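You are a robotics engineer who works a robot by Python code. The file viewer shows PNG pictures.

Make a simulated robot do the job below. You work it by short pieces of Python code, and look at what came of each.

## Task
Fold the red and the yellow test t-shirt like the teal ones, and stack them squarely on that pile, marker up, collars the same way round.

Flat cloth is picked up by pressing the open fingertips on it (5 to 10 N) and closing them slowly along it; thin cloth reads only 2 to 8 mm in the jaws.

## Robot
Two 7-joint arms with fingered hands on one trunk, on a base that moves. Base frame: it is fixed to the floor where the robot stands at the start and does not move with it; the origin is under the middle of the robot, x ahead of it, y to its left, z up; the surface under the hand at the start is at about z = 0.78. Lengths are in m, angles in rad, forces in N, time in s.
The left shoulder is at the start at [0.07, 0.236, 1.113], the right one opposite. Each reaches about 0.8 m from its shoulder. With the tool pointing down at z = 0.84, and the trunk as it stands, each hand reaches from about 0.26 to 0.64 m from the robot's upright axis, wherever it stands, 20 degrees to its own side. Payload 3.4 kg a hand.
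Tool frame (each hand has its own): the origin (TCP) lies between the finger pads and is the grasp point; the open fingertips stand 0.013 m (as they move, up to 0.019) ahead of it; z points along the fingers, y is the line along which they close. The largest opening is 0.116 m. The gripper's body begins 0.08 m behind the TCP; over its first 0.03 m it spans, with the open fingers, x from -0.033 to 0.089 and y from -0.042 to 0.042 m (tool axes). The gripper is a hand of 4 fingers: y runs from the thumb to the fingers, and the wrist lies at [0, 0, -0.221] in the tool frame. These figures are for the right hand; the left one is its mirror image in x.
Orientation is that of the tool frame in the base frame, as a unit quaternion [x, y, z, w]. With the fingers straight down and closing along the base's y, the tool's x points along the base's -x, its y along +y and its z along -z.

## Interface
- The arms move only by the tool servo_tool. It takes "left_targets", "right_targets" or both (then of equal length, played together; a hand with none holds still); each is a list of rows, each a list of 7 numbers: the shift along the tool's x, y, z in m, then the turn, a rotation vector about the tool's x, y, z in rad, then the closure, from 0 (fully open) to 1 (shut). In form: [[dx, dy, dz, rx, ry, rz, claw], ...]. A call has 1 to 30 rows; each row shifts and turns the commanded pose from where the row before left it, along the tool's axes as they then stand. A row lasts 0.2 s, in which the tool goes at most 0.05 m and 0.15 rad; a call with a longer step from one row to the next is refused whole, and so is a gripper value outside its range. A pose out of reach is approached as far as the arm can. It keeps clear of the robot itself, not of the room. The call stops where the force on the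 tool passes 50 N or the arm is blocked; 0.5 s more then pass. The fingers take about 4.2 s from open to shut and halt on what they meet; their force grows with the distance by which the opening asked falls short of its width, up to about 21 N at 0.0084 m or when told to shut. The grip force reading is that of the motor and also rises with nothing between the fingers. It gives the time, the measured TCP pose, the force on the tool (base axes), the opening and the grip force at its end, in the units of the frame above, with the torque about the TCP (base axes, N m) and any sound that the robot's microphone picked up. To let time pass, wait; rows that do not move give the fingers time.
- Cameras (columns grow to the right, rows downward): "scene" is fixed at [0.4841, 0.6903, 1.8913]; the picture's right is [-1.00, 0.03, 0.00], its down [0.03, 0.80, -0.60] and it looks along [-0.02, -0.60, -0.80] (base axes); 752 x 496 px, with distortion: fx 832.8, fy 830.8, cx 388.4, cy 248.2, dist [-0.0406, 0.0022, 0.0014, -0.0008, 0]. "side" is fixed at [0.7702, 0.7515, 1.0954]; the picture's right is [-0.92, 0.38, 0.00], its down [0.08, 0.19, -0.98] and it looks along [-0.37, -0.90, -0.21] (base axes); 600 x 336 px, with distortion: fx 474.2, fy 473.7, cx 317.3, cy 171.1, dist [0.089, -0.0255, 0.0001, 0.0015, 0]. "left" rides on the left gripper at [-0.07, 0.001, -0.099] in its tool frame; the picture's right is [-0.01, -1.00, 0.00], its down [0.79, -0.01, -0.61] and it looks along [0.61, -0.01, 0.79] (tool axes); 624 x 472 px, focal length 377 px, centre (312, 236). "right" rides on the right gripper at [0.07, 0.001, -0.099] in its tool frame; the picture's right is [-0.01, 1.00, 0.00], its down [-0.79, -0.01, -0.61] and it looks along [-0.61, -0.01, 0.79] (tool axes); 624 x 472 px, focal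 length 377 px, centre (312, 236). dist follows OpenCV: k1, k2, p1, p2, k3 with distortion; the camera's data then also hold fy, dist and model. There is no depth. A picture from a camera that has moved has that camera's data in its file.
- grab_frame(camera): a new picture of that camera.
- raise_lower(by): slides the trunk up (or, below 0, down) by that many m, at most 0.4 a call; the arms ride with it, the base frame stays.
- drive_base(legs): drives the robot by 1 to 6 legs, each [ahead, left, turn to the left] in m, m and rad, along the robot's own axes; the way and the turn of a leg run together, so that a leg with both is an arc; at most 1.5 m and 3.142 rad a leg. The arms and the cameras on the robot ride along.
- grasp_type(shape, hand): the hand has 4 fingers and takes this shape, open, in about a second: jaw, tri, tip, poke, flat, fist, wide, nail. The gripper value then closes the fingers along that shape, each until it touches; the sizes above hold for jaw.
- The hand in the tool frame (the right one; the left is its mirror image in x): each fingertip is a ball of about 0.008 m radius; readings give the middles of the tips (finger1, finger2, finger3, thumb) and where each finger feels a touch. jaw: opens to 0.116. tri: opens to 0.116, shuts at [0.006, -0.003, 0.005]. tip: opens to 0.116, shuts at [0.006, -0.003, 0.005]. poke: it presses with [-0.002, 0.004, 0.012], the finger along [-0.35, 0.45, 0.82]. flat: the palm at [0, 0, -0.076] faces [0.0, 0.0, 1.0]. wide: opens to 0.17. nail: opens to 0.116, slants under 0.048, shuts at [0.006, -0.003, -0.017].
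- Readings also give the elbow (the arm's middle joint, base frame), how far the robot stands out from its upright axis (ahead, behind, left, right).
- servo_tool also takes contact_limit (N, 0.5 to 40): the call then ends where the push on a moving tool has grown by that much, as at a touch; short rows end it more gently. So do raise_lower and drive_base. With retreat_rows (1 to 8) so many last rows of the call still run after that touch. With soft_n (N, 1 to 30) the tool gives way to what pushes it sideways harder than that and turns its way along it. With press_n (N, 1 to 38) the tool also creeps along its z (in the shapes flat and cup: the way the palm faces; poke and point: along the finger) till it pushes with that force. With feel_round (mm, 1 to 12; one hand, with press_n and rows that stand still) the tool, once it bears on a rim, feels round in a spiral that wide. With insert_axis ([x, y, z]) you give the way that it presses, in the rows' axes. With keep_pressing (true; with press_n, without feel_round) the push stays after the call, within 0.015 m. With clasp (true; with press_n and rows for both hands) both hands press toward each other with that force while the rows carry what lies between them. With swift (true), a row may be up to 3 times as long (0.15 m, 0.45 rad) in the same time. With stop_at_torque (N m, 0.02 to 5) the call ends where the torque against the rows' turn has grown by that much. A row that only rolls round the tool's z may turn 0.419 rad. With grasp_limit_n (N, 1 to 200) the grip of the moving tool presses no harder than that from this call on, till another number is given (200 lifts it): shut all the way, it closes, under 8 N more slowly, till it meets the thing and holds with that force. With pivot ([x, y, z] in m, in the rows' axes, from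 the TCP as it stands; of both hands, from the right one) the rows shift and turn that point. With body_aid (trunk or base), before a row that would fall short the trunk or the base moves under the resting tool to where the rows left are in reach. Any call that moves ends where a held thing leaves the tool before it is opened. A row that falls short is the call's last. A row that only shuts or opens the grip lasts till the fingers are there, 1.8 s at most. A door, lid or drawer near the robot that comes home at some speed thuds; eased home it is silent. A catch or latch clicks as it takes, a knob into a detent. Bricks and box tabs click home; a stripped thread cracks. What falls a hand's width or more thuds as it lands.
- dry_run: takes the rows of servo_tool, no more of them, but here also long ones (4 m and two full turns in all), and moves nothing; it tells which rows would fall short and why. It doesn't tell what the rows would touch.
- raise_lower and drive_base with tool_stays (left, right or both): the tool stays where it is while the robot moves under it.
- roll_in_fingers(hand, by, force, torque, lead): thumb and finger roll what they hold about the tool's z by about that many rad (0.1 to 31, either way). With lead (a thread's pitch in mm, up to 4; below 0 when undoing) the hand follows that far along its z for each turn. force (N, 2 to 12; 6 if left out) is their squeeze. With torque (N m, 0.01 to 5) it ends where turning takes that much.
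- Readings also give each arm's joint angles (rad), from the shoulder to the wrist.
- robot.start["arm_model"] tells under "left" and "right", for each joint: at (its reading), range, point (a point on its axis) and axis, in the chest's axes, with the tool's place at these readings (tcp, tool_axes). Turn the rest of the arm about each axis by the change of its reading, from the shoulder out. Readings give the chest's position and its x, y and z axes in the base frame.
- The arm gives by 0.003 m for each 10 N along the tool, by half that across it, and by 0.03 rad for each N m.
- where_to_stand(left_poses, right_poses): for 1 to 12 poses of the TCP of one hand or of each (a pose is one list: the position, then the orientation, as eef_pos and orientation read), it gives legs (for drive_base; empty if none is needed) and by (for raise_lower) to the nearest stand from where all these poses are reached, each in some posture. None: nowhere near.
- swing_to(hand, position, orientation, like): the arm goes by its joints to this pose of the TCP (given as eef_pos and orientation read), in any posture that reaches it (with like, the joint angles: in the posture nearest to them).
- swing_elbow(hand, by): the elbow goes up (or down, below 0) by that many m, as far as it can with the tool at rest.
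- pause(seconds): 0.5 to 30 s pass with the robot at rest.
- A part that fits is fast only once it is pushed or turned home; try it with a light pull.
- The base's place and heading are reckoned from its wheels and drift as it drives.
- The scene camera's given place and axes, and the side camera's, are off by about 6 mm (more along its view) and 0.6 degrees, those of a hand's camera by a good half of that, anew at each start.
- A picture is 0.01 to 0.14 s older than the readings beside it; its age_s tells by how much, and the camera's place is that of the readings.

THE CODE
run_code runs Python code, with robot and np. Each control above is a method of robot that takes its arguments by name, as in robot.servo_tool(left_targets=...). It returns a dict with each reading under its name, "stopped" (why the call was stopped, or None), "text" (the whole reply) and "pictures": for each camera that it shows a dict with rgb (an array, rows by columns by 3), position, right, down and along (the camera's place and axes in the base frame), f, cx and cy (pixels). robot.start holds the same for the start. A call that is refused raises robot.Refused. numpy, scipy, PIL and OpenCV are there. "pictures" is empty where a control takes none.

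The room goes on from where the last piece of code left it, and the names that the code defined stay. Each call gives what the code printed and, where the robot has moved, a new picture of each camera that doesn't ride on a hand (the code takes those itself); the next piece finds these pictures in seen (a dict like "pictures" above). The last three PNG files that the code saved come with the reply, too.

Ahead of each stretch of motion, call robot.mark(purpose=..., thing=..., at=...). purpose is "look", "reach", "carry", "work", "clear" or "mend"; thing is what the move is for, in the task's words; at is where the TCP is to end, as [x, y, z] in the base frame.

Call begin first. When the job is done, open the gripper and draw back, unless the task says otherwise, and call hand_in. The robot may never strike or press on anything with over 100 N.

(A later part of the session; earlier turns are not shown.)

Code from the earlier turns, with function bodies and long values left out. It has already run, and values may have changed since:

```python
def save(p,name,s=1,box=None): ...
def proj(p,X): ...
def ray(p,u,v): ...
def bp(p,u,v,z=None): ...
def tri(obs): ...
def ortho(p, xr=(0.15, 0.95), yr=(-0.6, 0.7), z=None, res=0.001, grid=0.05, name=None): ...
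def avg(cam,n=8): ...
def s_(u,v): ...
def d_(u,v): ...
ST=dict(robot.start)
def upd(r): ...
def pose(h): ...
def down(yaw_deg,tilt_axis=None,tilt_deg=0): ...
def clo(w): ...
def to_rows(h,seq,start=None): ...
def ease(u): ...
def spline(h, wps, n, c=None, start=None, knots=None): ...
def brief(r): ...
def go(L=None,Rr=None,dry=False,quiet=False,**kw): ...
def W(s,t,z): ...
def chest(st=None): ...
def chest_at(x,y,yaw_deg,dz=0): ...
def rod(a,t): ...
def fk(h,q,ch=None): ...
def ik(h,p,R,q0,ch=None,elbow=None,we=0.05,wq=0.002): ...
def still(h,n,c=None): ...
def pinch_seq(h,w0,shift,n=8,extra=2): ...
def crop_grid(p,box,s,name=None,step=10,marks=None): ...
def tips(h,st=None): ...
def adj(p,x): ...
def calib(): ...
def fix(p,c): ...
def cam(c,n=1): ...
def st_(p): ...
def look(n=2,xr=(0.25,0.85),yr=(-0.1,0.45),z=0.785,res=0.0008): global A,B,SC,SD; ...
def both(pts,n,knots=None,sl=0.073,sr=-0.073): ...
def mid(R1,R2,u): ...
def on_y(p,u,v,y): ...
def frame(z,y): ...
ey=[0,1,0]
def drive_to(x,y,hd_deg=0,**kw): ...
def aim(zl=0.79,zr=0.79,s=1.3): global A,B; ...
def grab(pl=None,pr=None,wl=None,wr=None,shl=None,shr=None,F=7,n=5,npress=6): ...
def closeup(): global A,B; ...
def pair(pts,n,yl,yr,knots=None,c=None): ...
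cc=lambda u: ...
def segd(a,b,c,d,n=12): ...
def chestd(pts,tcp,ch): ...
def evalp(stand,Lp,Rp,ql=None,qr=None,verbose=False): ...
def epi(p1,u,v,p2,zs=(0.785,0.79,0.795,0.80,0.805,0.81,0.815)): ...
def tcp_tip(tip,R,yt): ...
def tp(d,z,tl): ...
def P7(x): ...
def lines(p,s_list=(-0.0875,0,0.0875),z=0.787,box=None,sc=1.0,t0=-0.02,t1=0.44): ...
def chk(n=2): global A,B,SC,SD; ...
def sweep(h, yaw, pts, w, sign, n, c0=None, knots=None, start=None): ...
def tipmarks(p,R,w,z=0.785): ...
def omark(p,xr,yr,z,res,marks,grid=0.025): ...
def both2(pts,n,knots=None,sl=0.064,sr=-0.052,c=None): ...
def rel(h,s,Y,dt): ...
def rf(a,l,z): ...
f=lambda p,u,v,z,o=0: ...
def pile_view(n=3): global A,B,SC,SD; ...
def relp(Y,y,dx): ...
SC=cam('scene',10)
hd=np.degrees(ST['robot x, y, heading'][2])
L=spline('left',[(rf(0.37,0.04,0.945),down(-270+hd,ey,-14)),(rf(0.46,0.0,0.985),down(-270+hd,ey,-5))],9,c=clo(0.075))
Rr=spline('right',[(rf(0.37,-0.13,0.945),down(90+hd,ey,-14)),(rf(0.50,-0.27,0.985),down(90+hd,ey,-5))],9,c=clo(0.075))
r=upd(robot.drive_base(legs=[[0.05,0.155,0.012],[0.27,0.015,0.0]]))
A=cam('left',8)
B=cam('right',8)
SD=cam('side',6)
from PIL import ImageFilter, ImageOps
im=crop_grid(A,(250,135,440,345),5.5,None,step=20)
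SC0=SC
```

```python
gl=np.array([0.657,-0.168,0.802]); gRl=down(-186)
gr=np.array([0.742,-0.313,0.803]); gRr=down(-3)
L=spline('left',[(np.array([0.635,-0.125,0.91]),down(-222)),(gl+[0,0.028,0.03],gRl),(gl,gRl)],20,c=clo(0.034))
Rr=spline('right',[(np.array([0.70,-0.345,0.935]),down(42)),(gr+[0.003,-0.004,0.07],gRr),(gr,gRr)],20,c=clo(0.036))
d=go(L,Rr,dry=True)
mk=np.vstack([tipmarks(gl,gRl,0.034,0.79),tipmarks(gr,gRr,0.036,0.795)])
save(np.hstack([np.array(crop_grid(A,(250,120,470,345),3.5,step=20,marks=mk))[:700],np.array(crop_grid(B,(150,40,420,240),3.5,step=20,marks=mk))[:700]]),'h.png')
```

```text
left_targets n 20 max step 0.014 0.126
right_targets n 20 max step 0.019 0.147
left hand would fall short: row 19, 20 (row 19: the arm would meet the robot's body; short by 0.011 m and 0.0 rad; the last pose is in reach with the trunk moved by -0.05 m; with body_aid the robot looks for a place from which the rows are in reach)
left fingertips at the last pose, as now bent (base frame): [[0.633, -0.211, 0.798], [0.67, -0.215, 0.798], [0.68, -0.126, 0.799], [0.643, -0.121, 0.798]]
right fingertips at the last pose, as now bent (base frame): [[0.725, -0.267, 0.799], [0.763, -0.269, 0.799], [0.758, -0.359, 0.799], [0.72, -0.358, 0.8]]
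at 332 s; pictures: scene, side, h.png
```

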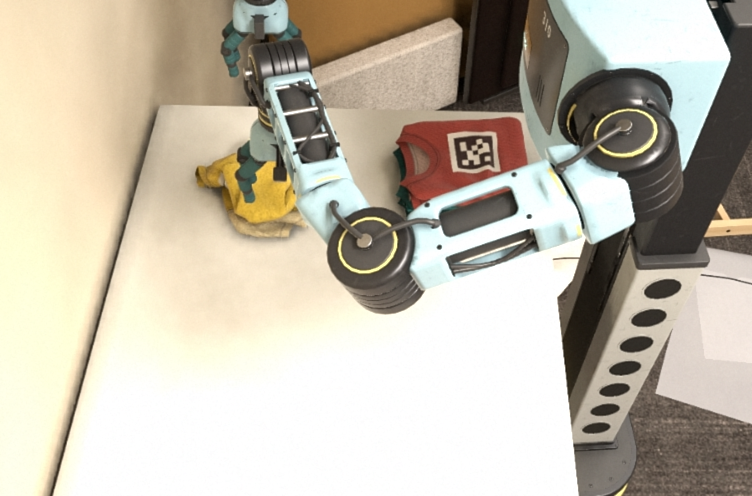

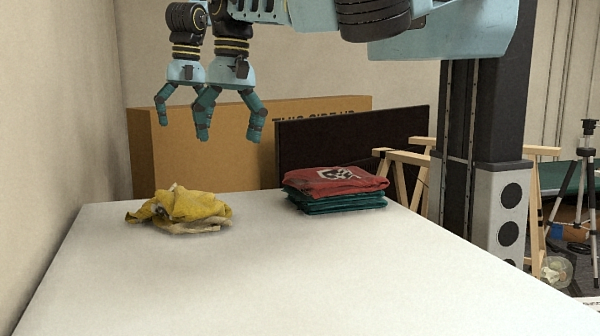

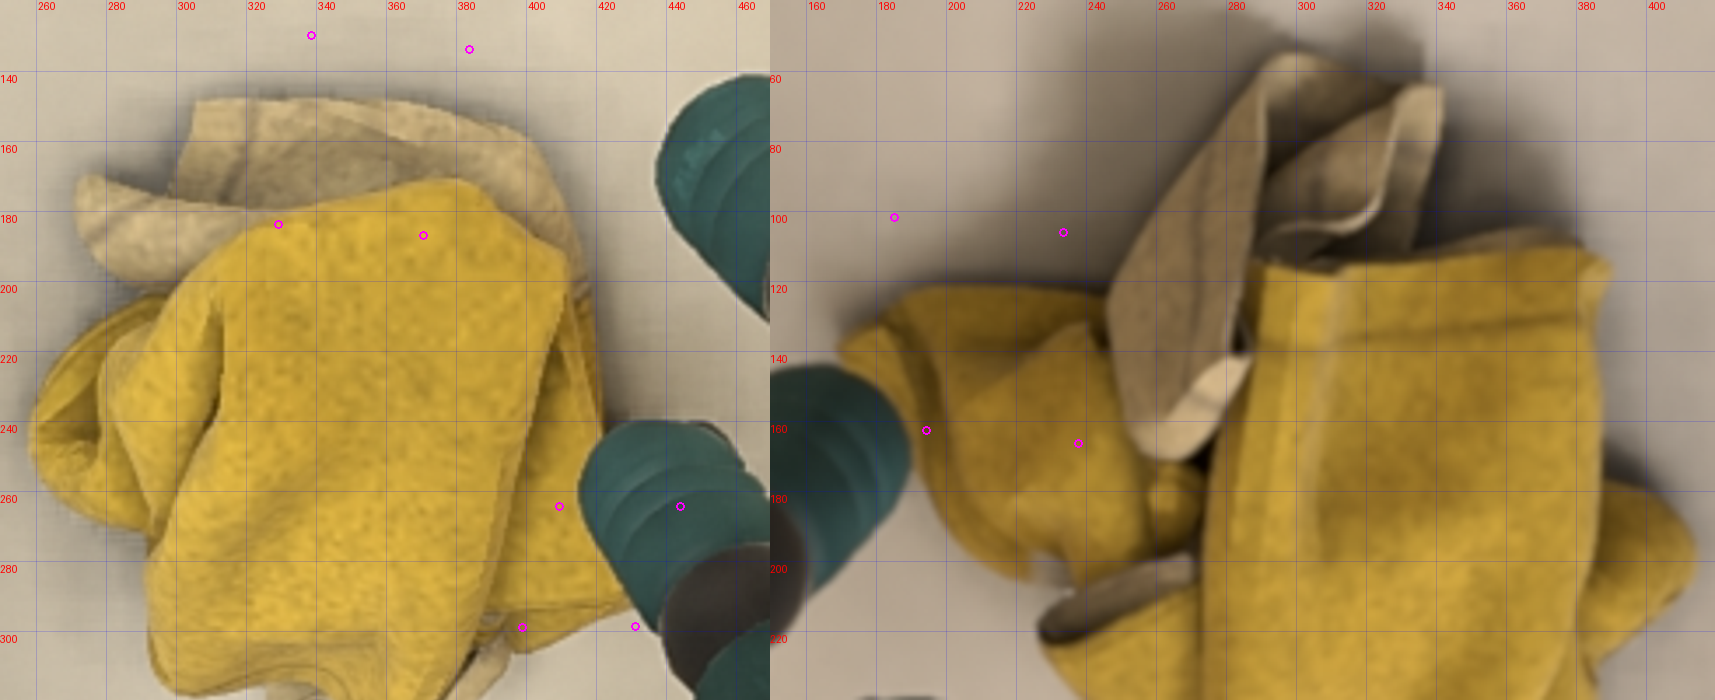

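```python
r=drive_to(0.182,-0.127,0)
gl=np.array([0.655,-0.168,0.802]); gr=np.array([0.738,-0.314,0.803])
L=spline('left',[(np.array([0.648,-0.125,0.91]),down(-222)),(gl+[0,0.030,0.035],gRl)],18,c=clo(0.034))
Rr=spline('right',[(np.array([0.715,-0.35,0.935]),down(42)),(gr+[0.003,-0.006,0.075],gRr)],18,c=clo(0.036))
d=go(L+[(gl,gRl,L[-1][2])],Rr+[(gr,gRr,Rr[-1][2])],dry=True)
if 'every row is in reach' in d['text']:
    r=go(L,Rr)
    A=cam('left',4);B=cam('right',4)
    mkl=tipmarks(gl,gRl,0.034,0.788);mkr=tipmarks(gr,gRr,0.036,0.795)
    save(np.hstack([np.array(crop_grid(A,(0,0,624,472),1.4,step=50,marks=mkl)),np.array(crop_grid(B,(0,0,624,472),1.4,step=50,marks=mkr))]),'h.png')
```

```text
t 333.7 stopped: None base [0.1843, -0.1252, 0.005] chest z 1.2711
  left [0.6401, -0.1261, 0.9852] F [-0.2, -0.1, 0.6] w 0.0741 g 0.1 q [1.223, 0.271, -1.379, 1.614, 1.154, -1.653, -1.857] elb [0.509, 0.157, 1.184]
  right [0.6794, -0.3957, 0.9855] F [0.6, 0.3, 0.0] w 0.0745 g 0.1 q [1.834, 0.962, -2.098, 1.77, -1.548, 1.176, 0.778] elb [0.428, -0.571, 1.303]
left_targets n 19 max step 0.046 0.13
right_targets n 19 max step 0.075 0.144
every row is in reach
left fingertips at the last pose, as now bent (base frame): [[0.632, -0.212, 0.796], [0.67, -0.215, 0.796], [0.679, -0.126, 0.797], [0.643, -0.121, 0.796]]
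right fingertips at the last pose, as now bent (base frame): [[0.722, -0.269, 0.797], [0.76, -0.271, 0.797], [0.756, -0.361, 0.797], [0.718, -0.36, 0.798]]
t 337.9 stopped: None base [0.1843, -0.1252, 0.005] chest z 1.2722
  left [0.6562, -0.1381, 0.8355] F [-1.1, -0.7, 0.6] w 0.0347 g 0.0 q [0.916, 0.073, -1.314, 1.134, 0.897, -1.461, -0.661] elb [0.475, 0.104, 1.111]
  right [0.7423, -0.3205, 0.8768] F [-0.1, -0.3, -0.1] w 0.0347 g 0.0 q [1.513, 0.456, -2.084, 1.138, -1.377, 1.063, 2.271] elb [0.509, -0.459, 1.243]
  | left joints allow a turn about the tool's z of: [2.443, -4.014]
  | right joints allow a turn about the tool's z of: [0.698, -5.236]
at 338 s; pictures: scene, side, h.png
```

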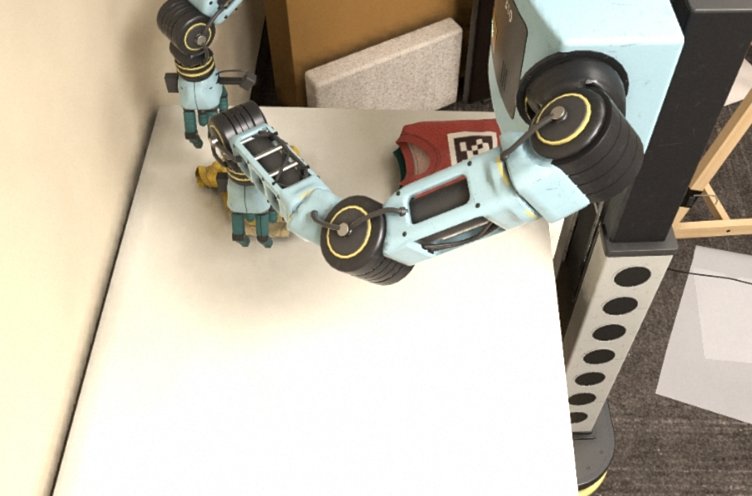

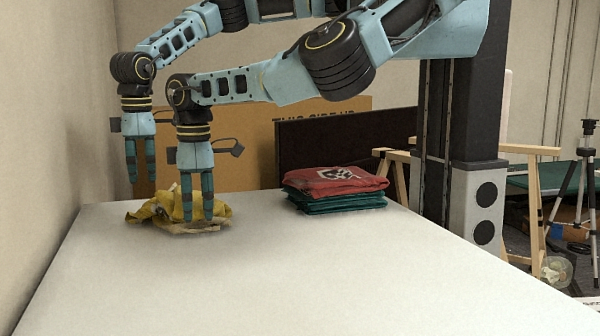

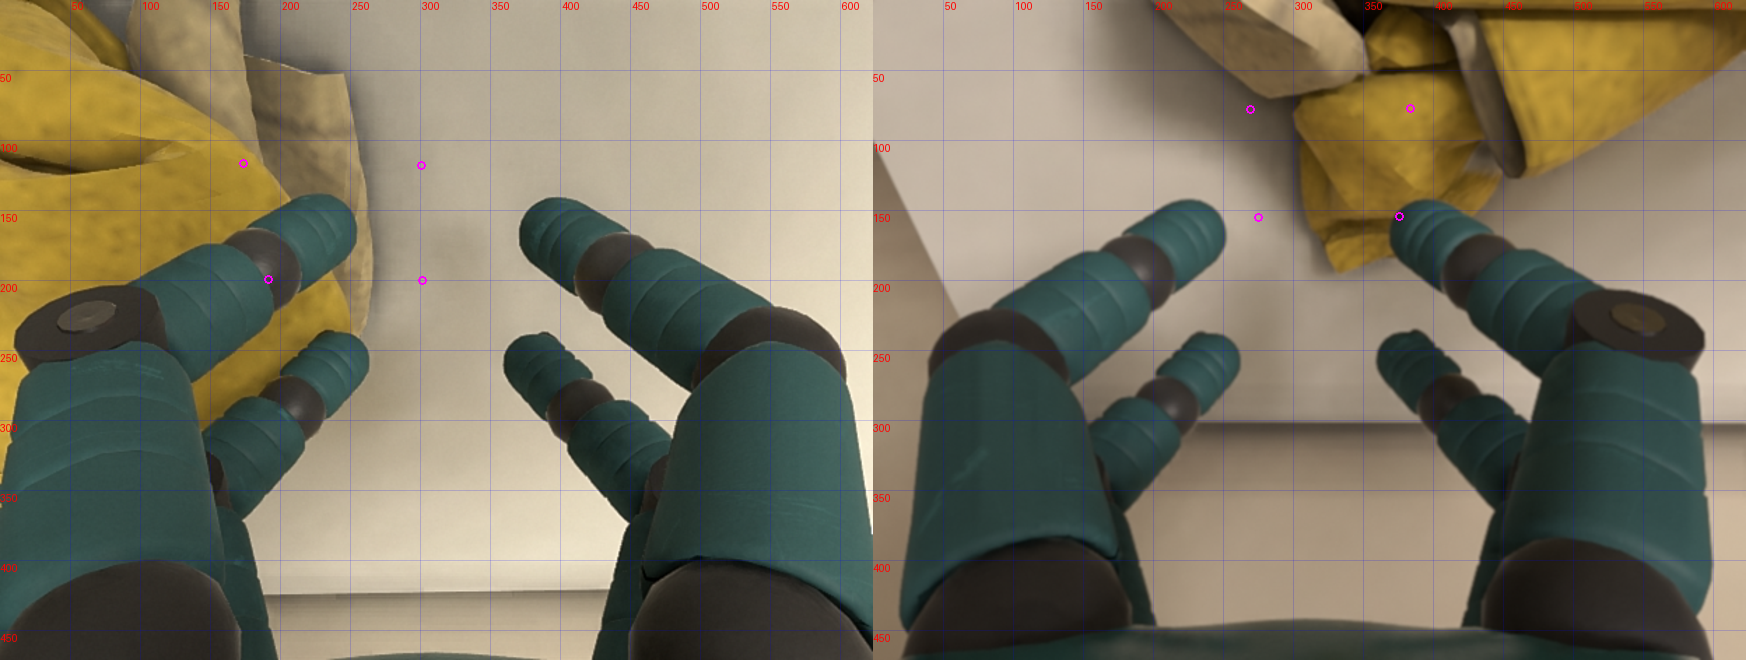

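```python
B1=B;A1=A
im=crop_grid(B,(200,0,500,220),4.6,None,step=20,marks=mkr); im=im.point(lambda v:min(255,int(v*1.4))); im.filter(ImageFilter.UnsharpMask(6,120,2)).save('b.png')
im=crop_grid(A,(40,0,340,260),4,None,step=20,marks=mkl); im.save('a.png')
```

```text
at 338 s; pictures: b.png, a.png
```

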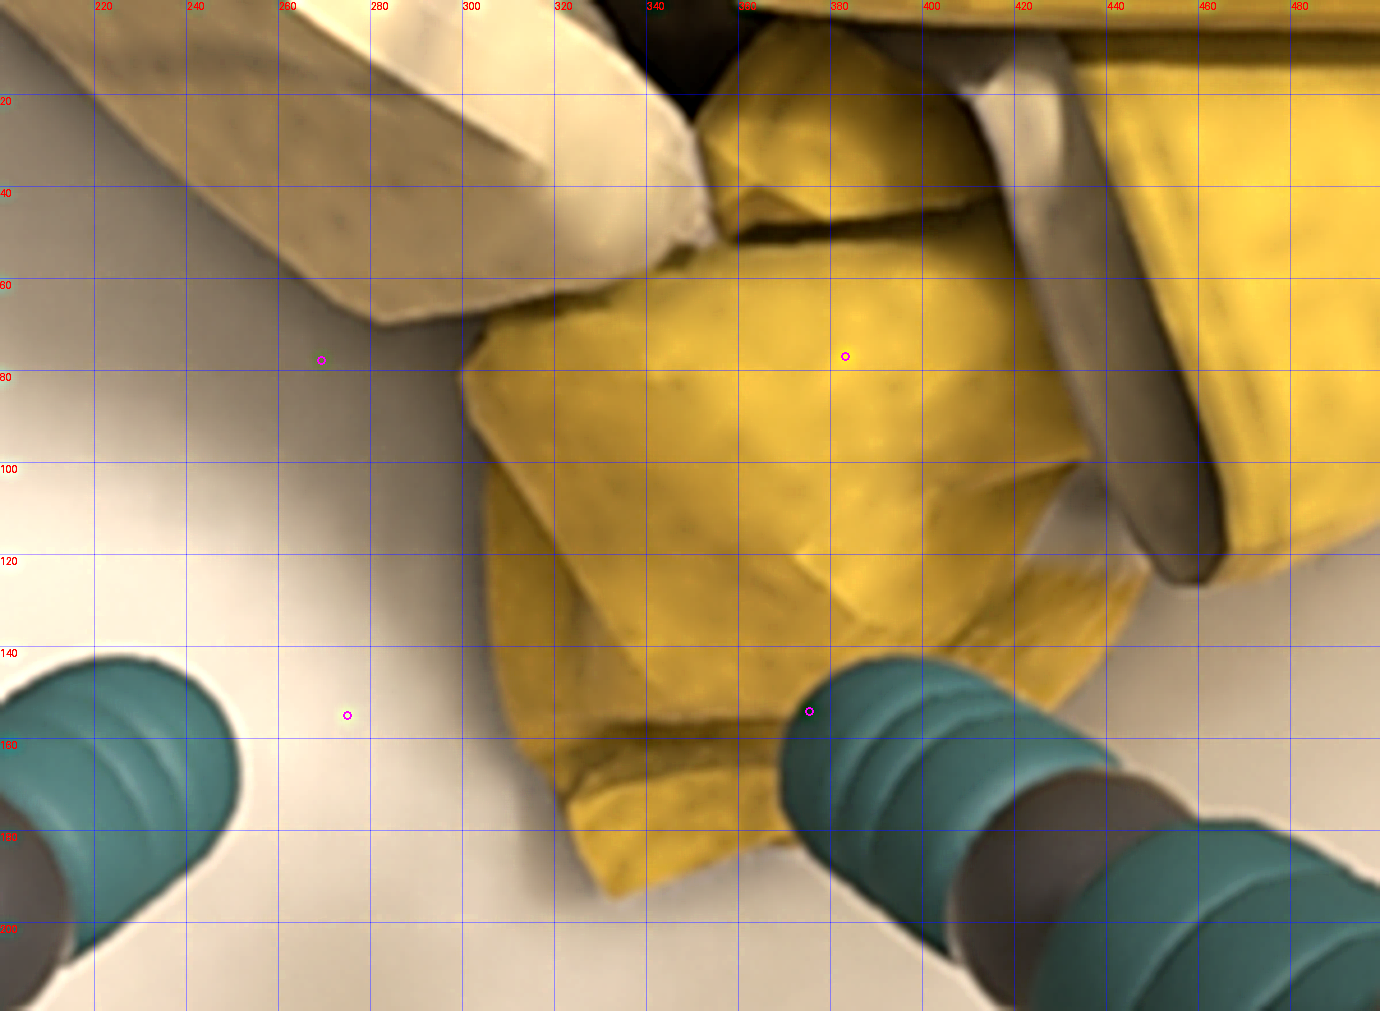

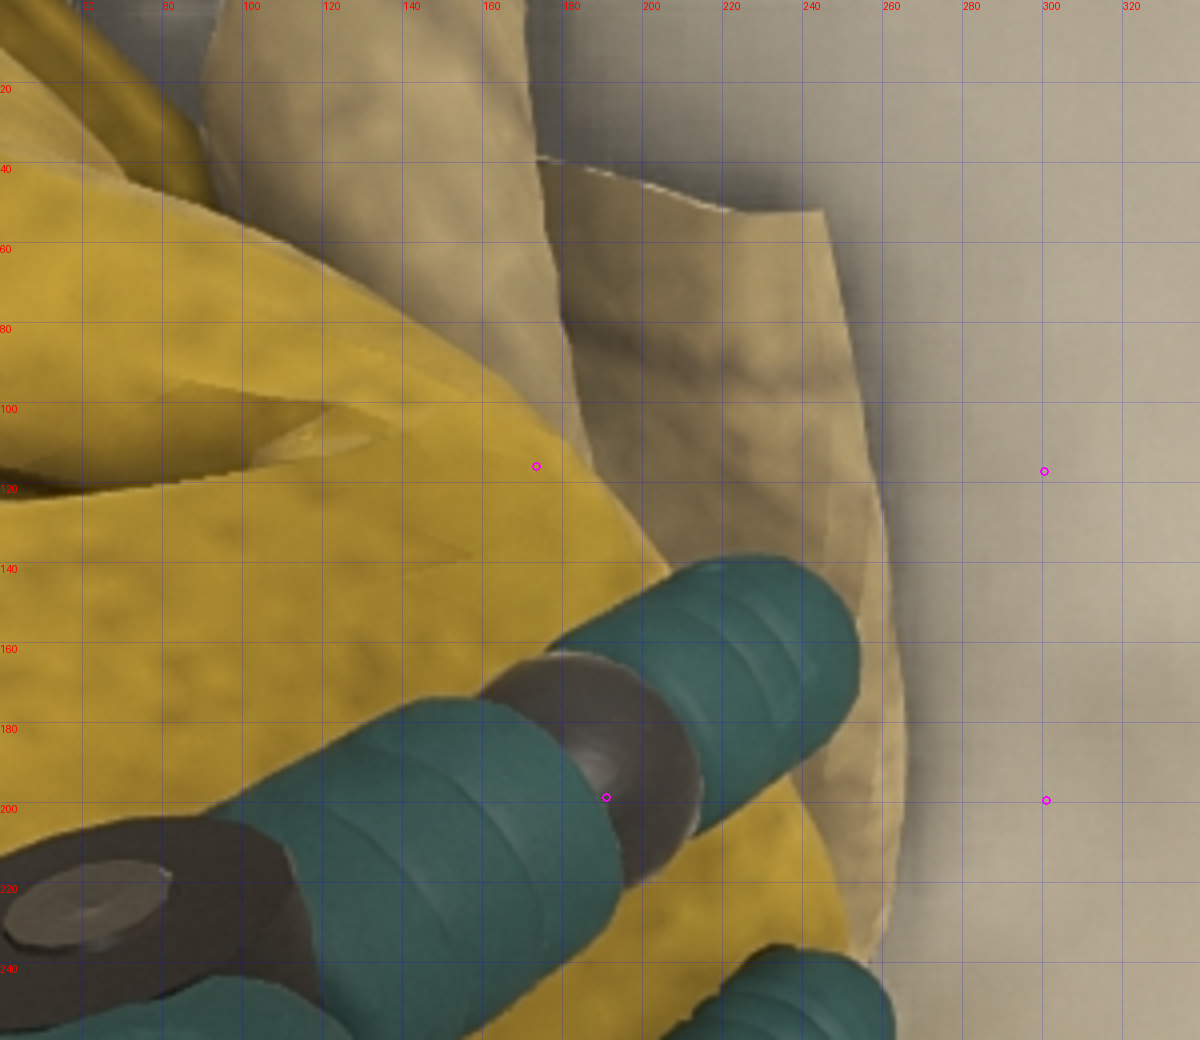

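```python
gRl=down(-190); u_=gRl.apply([0,1,0]); u_*=-np.sign(u_[1])   # toward the heap
g0=np.array([0.667,-0.136,0.0])
L=spline('left',[(g0+[0,0,0.812],gRl),(g0+u_*0.006+[0,0,0.806],gRl),(g0+u_*0.036+[0,0,0.803],gRl)],9,c=clo(0.042),knots=[0,0.35,0.5,1])
Rr=spline('right',[(np.array([0.70,-0.40,0.95]),down(30))],9,c=clo(0.05))
r=go(L,Rr)
A=cam('left',3);SD=cam('side',3)
save(A,'a.png',2);crop_grid(SD,(115,160,245,245),10,'c.png',step=10)
```

```text
t 340.2 stopped: None base [0.1843, -0.1252, 0.005] chest z 1.2722
  left [0.6613, -0.172, 0.8038] F [-1.1, 0.1, 1.1] w 0.0421 g 0.0 q [0.909, -0.112, -1.335, 0.834, 0.88, -1.34, -0.801] elb [0.469, 0.053, 1.113]
  right [0.6995, -0.4001, 0.9505] F [0.1, 0.4, 0.2] w 0.0488 g 0.0 q [1.724, 0.838, -2.091, 1.546, -1.457, 1.166, 1.71] elb [0.455, -0.548, 1.289]
  | left joints allow a turn about the tool's z of: [2.269, -4.014]
  | right joints allow a turn about the tool's z of: [1.396, -4.712]
at 340 s; pictures: scene, side, a.png, c.png
```

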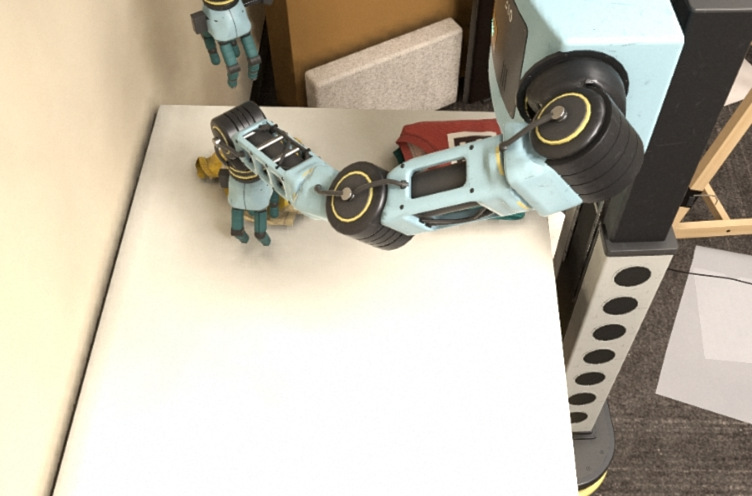

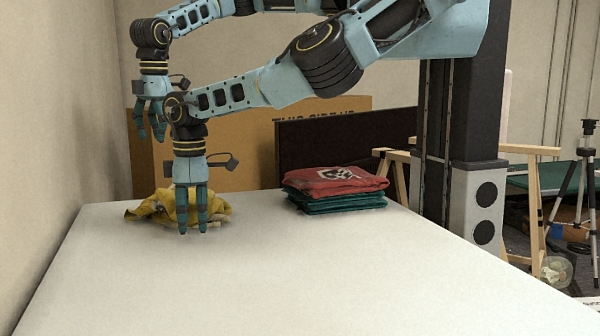

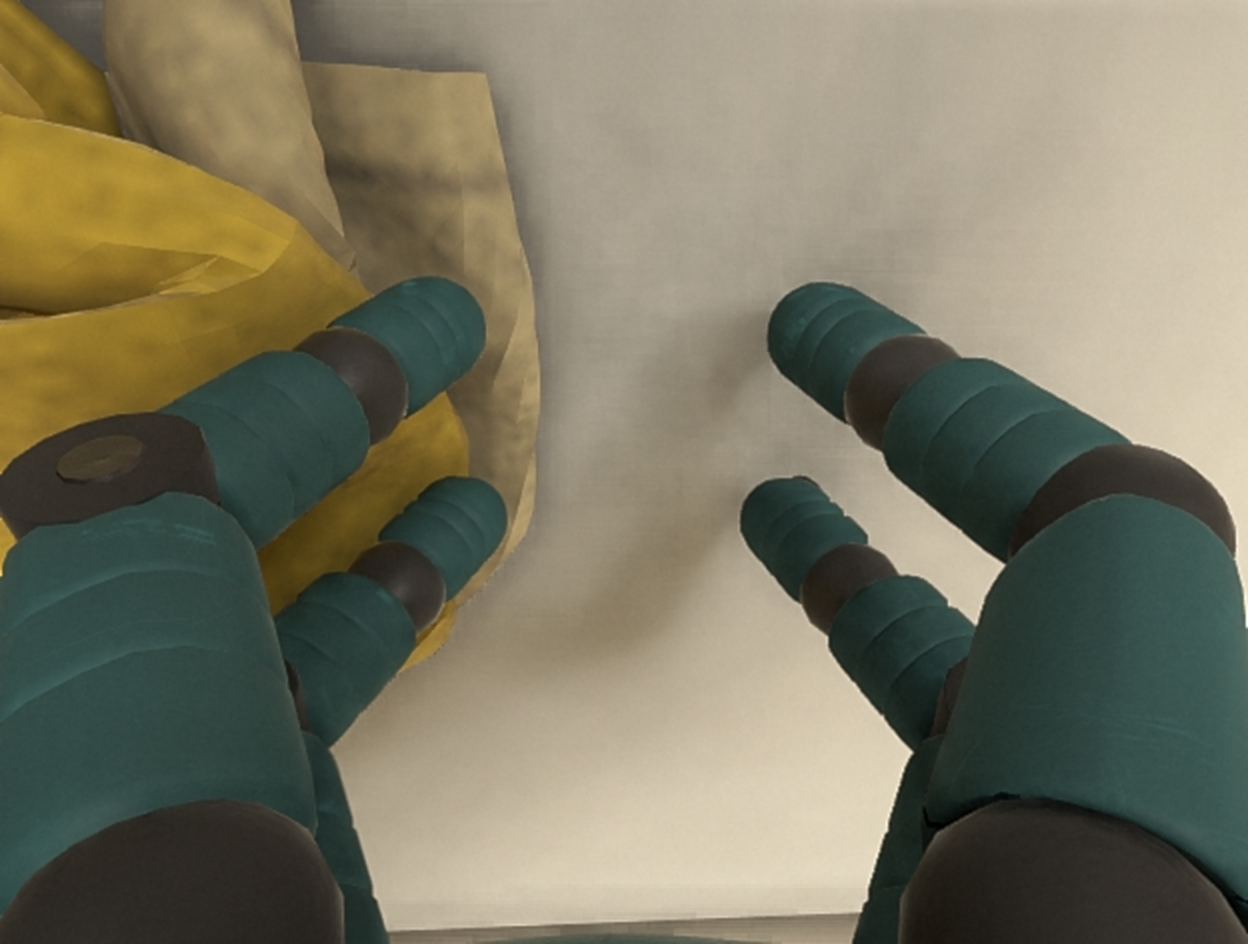

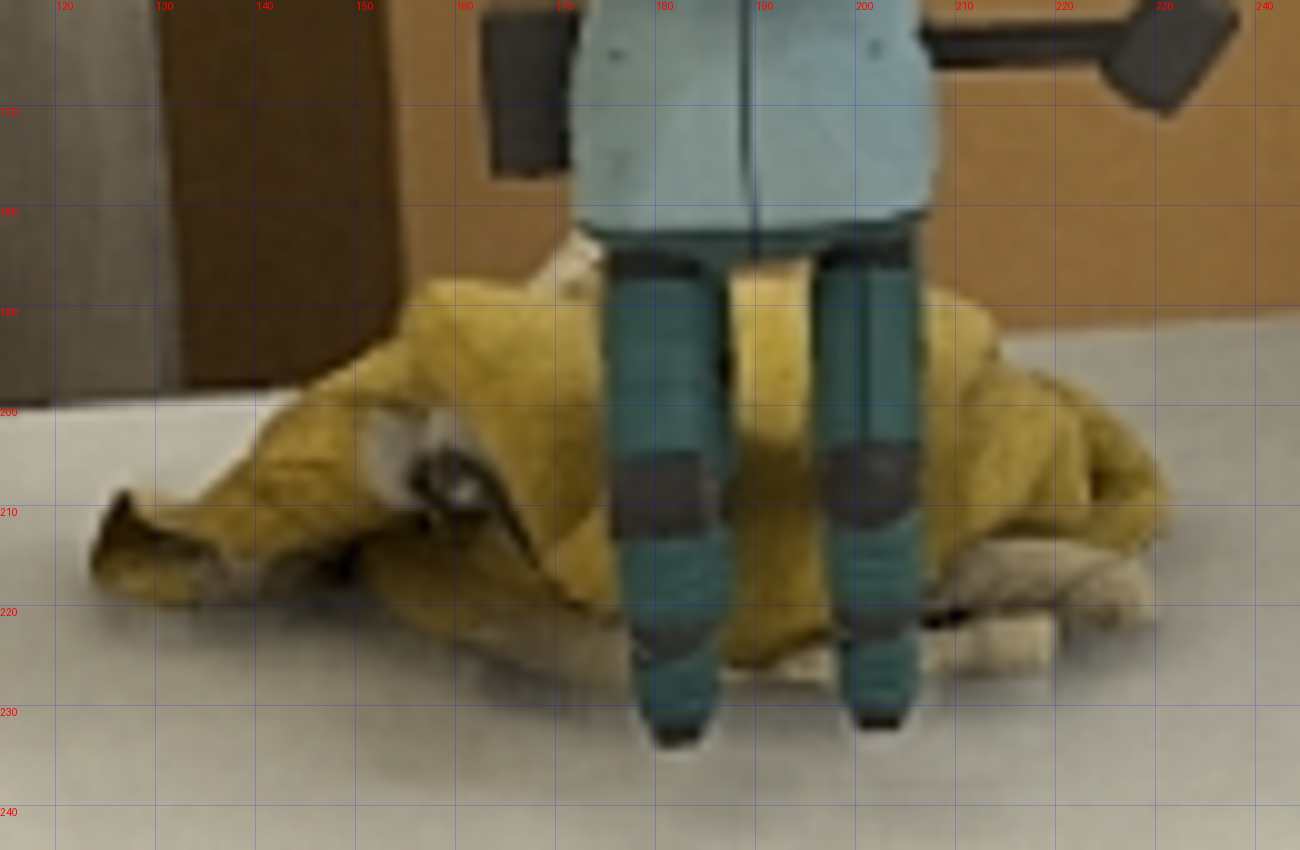

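```python
for nm,(u,v),z in [('cuffB',(243,37),0.79),('edge',(262,110),0.79),('edge',(270,190),0.79),('pleat',(151,32),0.797),('pleat',(165,90),0.797),('pleat/overhang',(178,135),0.797),('overhang',(225,197),0.797),('overhang',(234,230),0.797)]:
    print(nm,bp(A,u,v,z))
print(tips('left'))
gRl=down(-174); gl=np.array([0.639,-0.190,0.801])
mk=tipmarks(gl,gRl,0.034,0.79)
crop_grid(A,(40,0,420,300),3.3,'a.png',step=20,marks=mk); print(mk)
```

```text
cuffB [ 0.6078 -0.1822  0.79  ]
edge [ 0.6278 -0.182   0.79  ]
edge [ 0.6552 -0.186   0.79  ]
pleat [ 0.602  -0.2033  0.797 ]
pleat [ 0.6159 -0.2055  0.797 ]
pleat/overhang [ 0.6287 -0.2068  0.797 ]
overhang [ 0.6514 -0.1996  0.797 ]
overhang [ 0.6649 -0.2006  0.797 ]
[[ 0.6377 -0.1979  0.7986]
 [ 0.6749 -0.2038  0.7999]
 [ 0.6848 -0.1466  0.7989]
 [ 0.6485 -0.1402  0.8   ]]
[[ 0.6175 -0.1671  0.79  ]
 [ 0.6227 -0.2168  0.79  ]
 [ 0.6553 -0.1632  0.79  ]
 [ 0.6605 -0.2129  0.79  ]]
at 340 s; pictures: a.png
```

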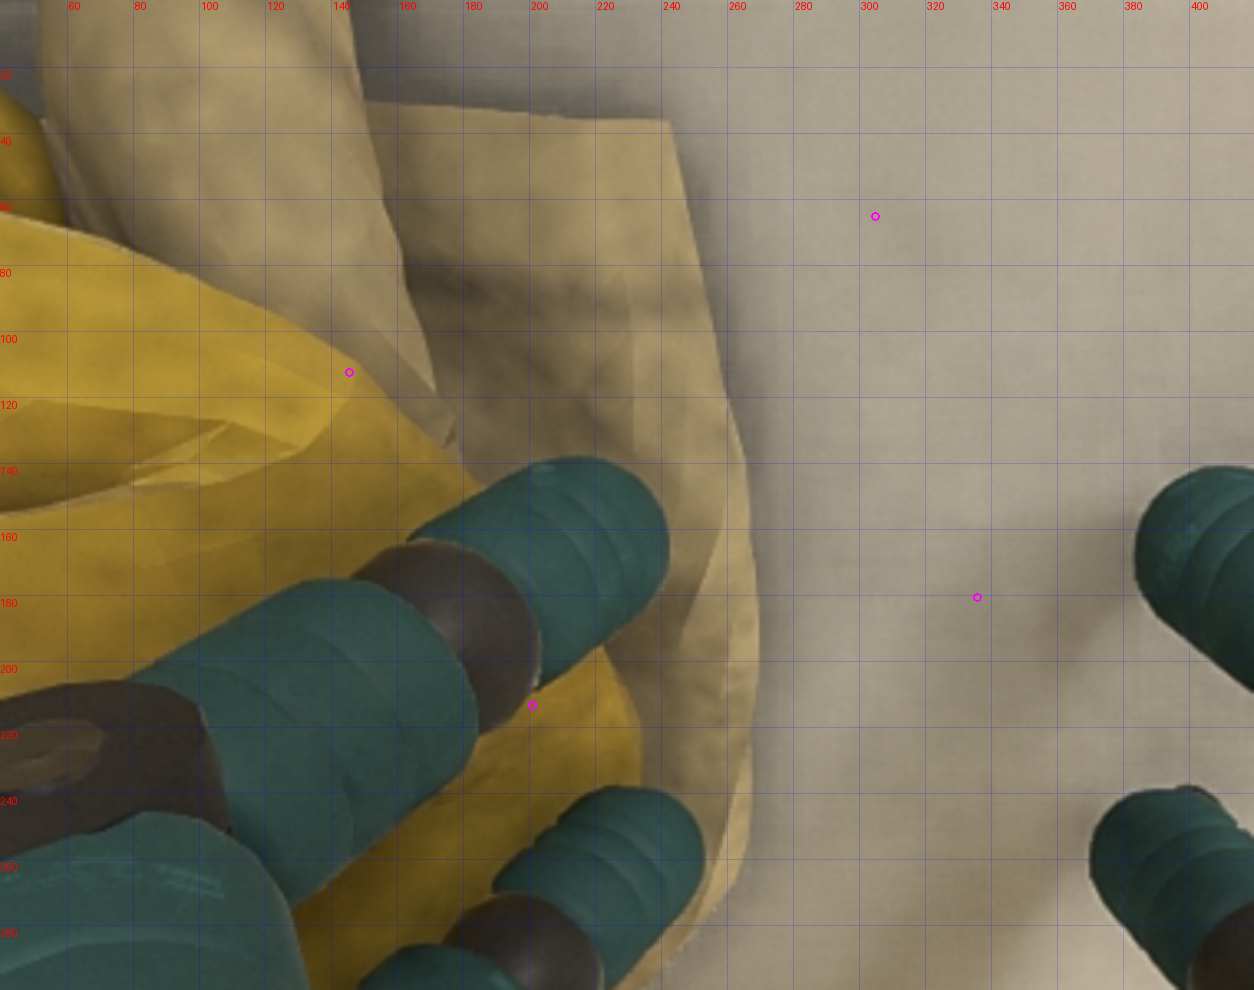

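```python
robot.mark(purpose="work",thing="yellow t-shirt, draw the sleeve out from under the heap",at=[0.635,-0.115,0.797])
gRl=down(-182,[1,0,0],5)   # inner tips a little lower than the outer ones
print(gRl.apply([0,0,1]),gRl.apply([0,1,0]))
tip=np.array([0.636,-0.194,0.796]); 
pl=tip-gRl.apply([0,0.029,0.005]); print(pl,tipmarks(pl,gRl,0.042))
L=spline('left',[(pl+[0.008,0.002,0.004],gRl),(pl,gRl)],4)
r=go(L,quiet=True)
r=go(still('left',5),press_n=4,quiet=True); print(r['left_eef_pos'],r['left_force'],tips('left'))
p,R=pose('left')
r=go(spline('left',[(p+[0.0,0.05,0],R)],8),press_n=4)
A=cam('left',3);SD=cam('side',3)
save(A,'a.png',2);crop_grid(SD,(115,160,245,245),10,'c.png',step=10)
```

```text
[ 0.      0.0872 -0.9962] [-0.0349 -0.9956 -0.0871]
[ 0.637  -0.1656  0.8035] [[ 0.619  -0.136   0.785 ]
 [ 0.617  -0.1938  0.785 ]
 [ 0.657  -0.1374  0.785 ]
 [ 0.655  -0.1951  0.785 ]]
[0.6368, -0.1658, 0.8021] [-0.9, -0.7, 1.8] [[ 0.617  -0.1942  0.7944]
 [ 0.6551 -0.1948  0.7951]
 [ 0.6565 -0.1371  0.7997]
 [ 0.6198 -0.1359  0.8007]]
t 345.0 stopped: None base [0.1843, -0.1252, 0.005] chest z 1.2722
  left [0.6363, -0.1149, 0.7985] F [-0.6, -1.2, 1.2] w 0.0421 g 0.0 q [0.845, 0.098, -1.353, 1.147, 0.81, -1.454, -0.567] elb [0.462, 0.11, 1.094]
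  right [0.6996, -0.3999, 0.9503] F [-0.1, 0.1, -0.1] w 0.0488 g 0.0 q [1.724, 0.836, -2.091, 1.546, -1.457, 1.166, 1.71] elb [0.455, -0.548, 1.289]
  | left joints allow a turn about the tool's z of: [2.443, -3.84]
at 345 s; pictures: scene, side, a.png, c.png
```

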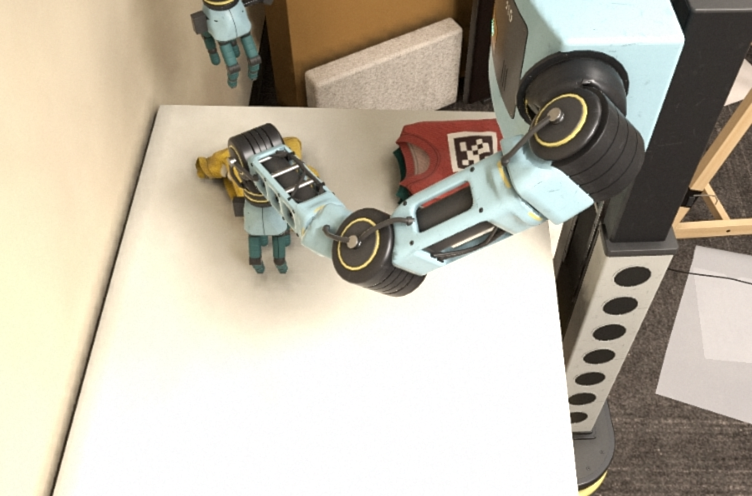

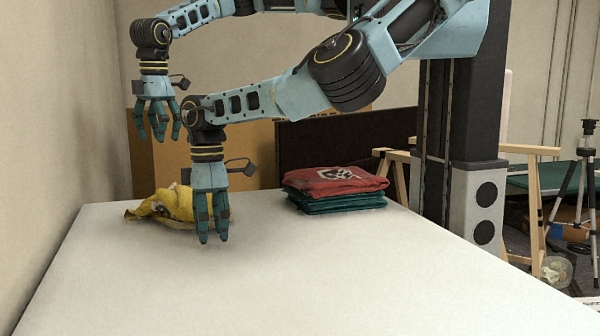

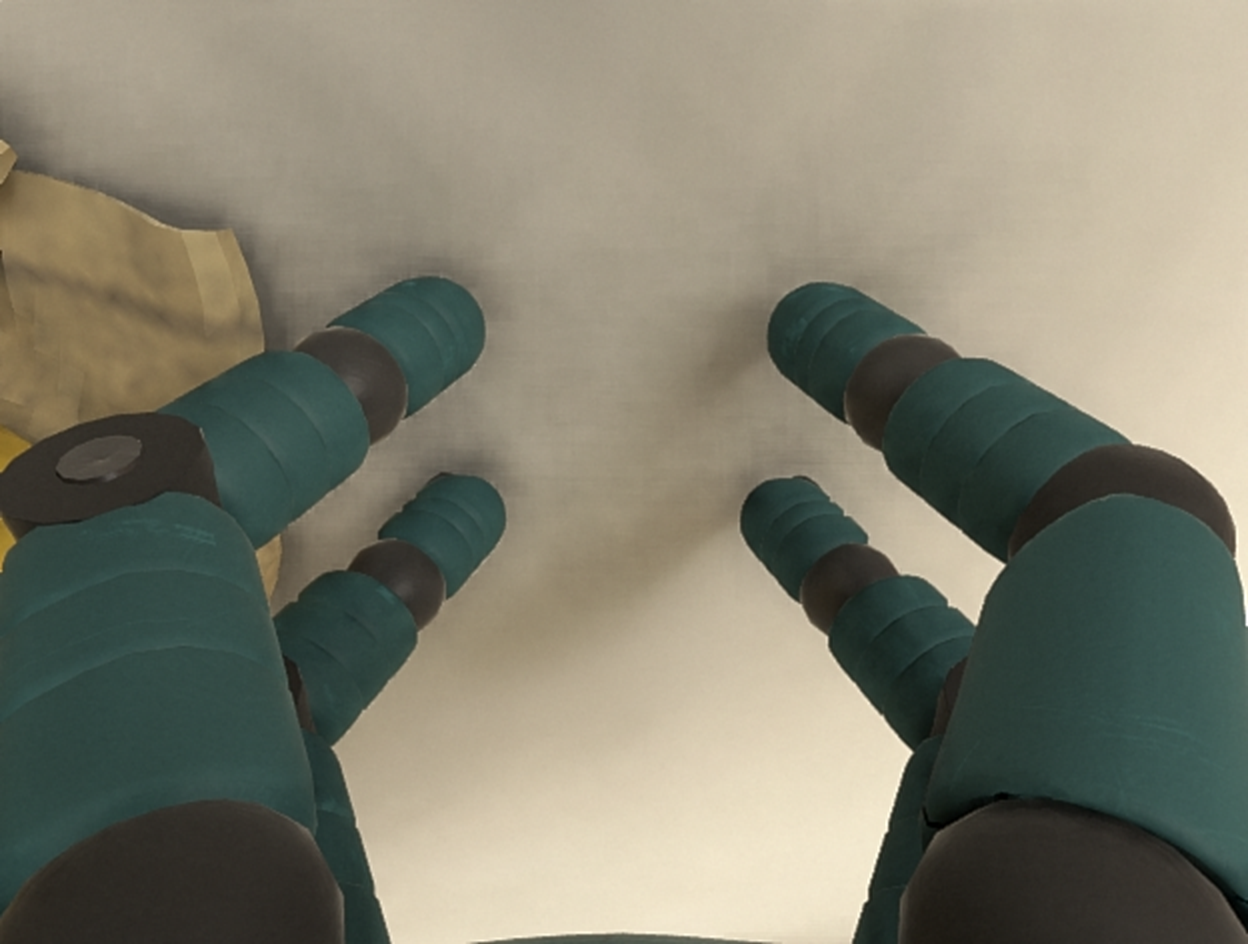

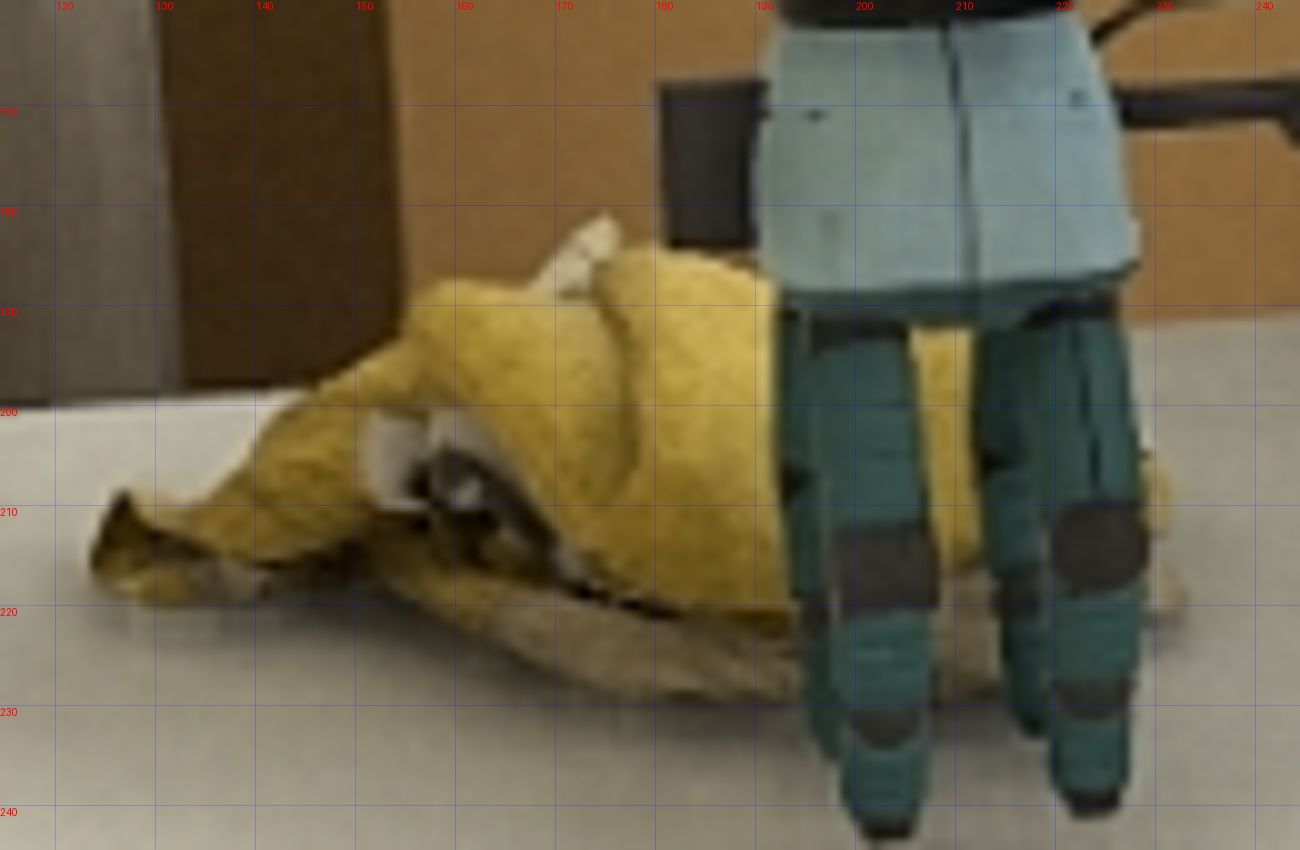

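```python
for nm,(u,v),z in [('cuffB',(117,115),0.79),('edge',(133,170),0.79),('edge',(140,285),0.79),('pleat',(5,80),0.795),('overhang',(12,220),0.80),('overhang',(5,270),0.80)]:
    print(nm,bp(A,u,v,z))
B=cam('right',3)
gRl=down(-182)
L=spline('left',[(np.array([0.64,-0.135,0.825]),gRl),(np.array([0.646,-0.165,0.835]),gRl)],5,c=clo(0.036))
robot.mark(purpose="reach",thing="yellow t-shirt, top edge of the left sleeve",at=[0.646,-0.18,0.795])
r=go(L)
A=cam('left',3)
gl=np.array([0.646,-0.180,0.801]);mk=tipmarks(gl,gRl,0.036,0.788)
crop_grid(A,(40,0,420,300),3.3,'a.png',step=20,marks=mk); print(mk)
```

```text
cuffB [ 0.6016 -0.1677  0.79  ]
edge [ 0.6184 -0.1686  0.79  ]
edge [ 0.666  -0.1807  0.79  ]
pleat [ 0.5899 -0.189   0.795 ]
overhang [ 0.6271 -0.2031  0.8   ]
overhang [ 0.6457 -0.2144  0.8   ]
t 346.5 stopped: None base [0.1843, -0.1252, 0.005] chest z 1.2722
  left [0.6462, -0.165, 0.8349] F [-0.3, -1.3, 0.2] w 0.0343 g 0.1 q [0.892, -0.002, -1.293, 1.093, 0.852, -1.468, -0.578] elb [0.471, 0.083, 1.107]
  right [0.6996, -0.3997, 0.9504] F [0.4, 0.5, -0.2] w 0.0488 g 0.0 q [1.724, 0.836, -2.091, 1.546, -1.459, 1.166, 1.712] elb [0.456, -0.547, 1.289]
  | left joints allow a turn about the tool's z of: [2.443, -3.491]
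[[ 0.6279 -0.1534  0.788 ]
 [ 0.6261 -0.2053  0.788 ]
 [ 0.6659 -0.1547  0.788 ]
 [ 0.6641 -0.2066  0.788 ]]
at 347 s; pictures: scene, side, a.png
```

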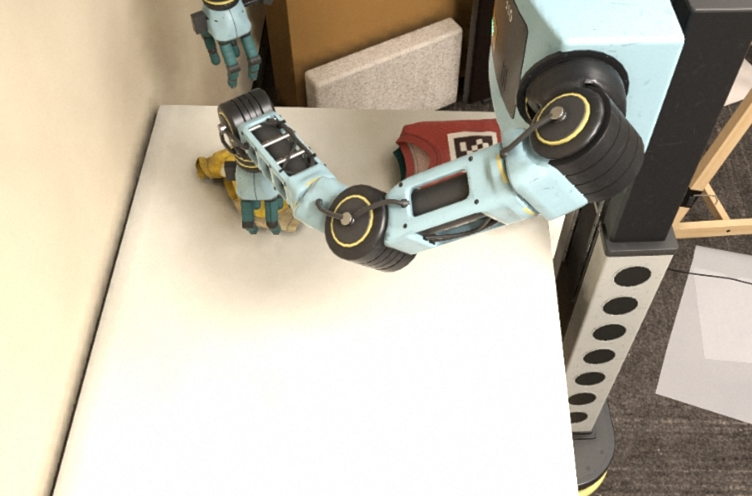

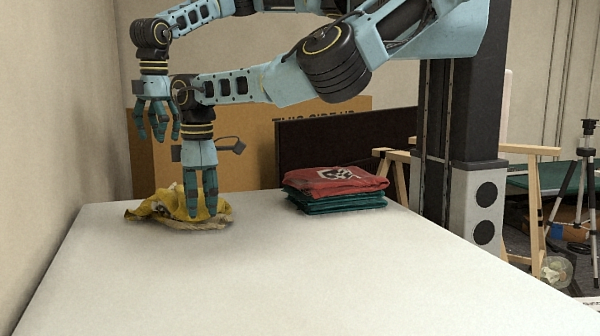

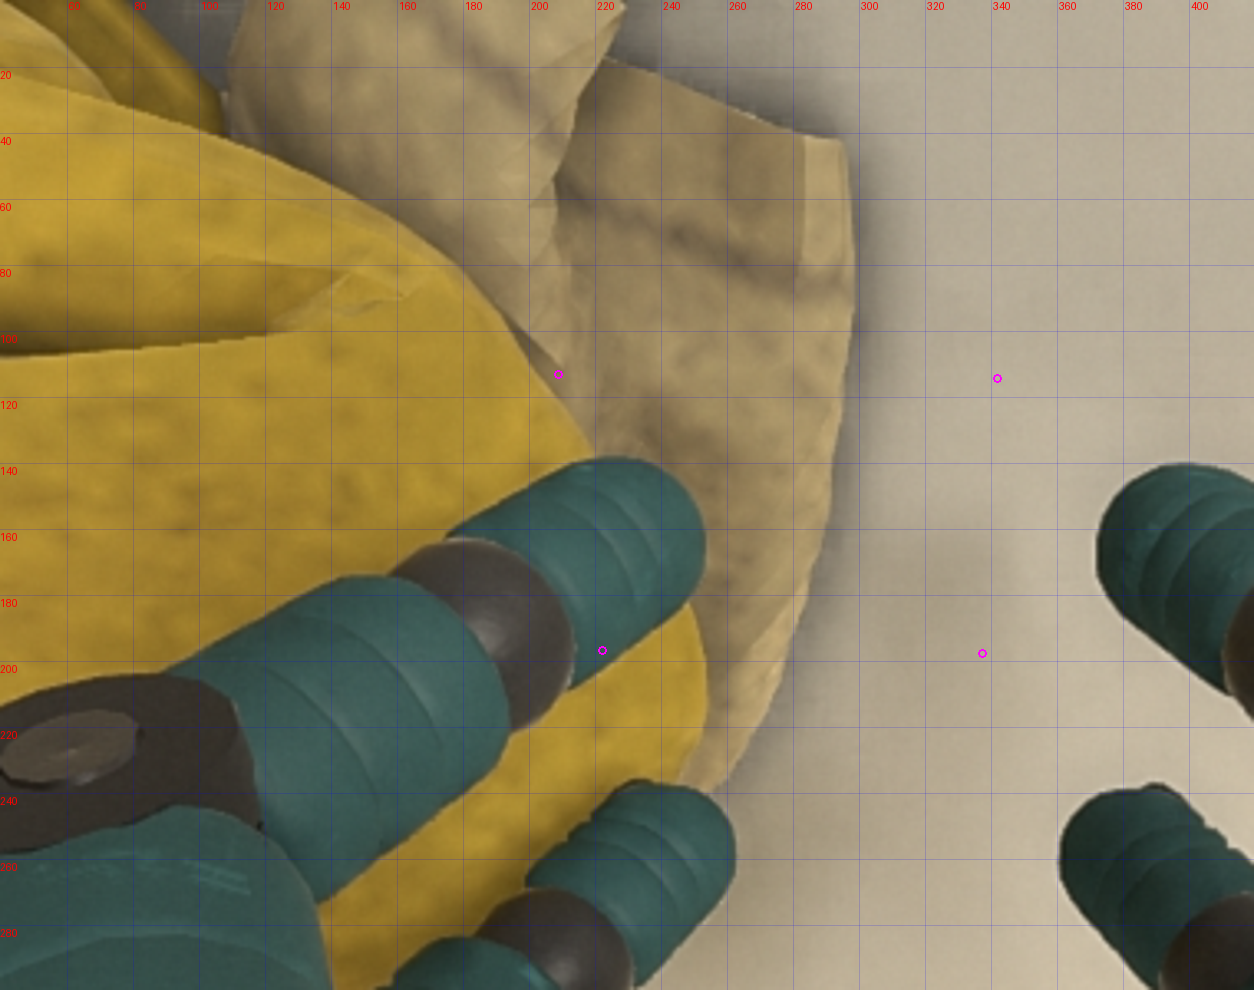

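```python
gRl=down(-177); gl=np.array([0.629,-0.177,0.799])
L=spline('left',[(gl+[0.002,0.006,0.012],gRl),(gl,gRl)],5,c=clo(0.036))
r=go(L,quiet=True)
r=go(still('left',5),press_n=7.5,quiet=True); print(r['left_eef_pos'],r['left_force'])
A=cam('left',2); save(A,'a.png',2)
```

```text
[0.6293, -0.1773, 0.7975] [-2.4, -0.4, 5.7]
at 349 s; pictures: scene, side, a.png
```

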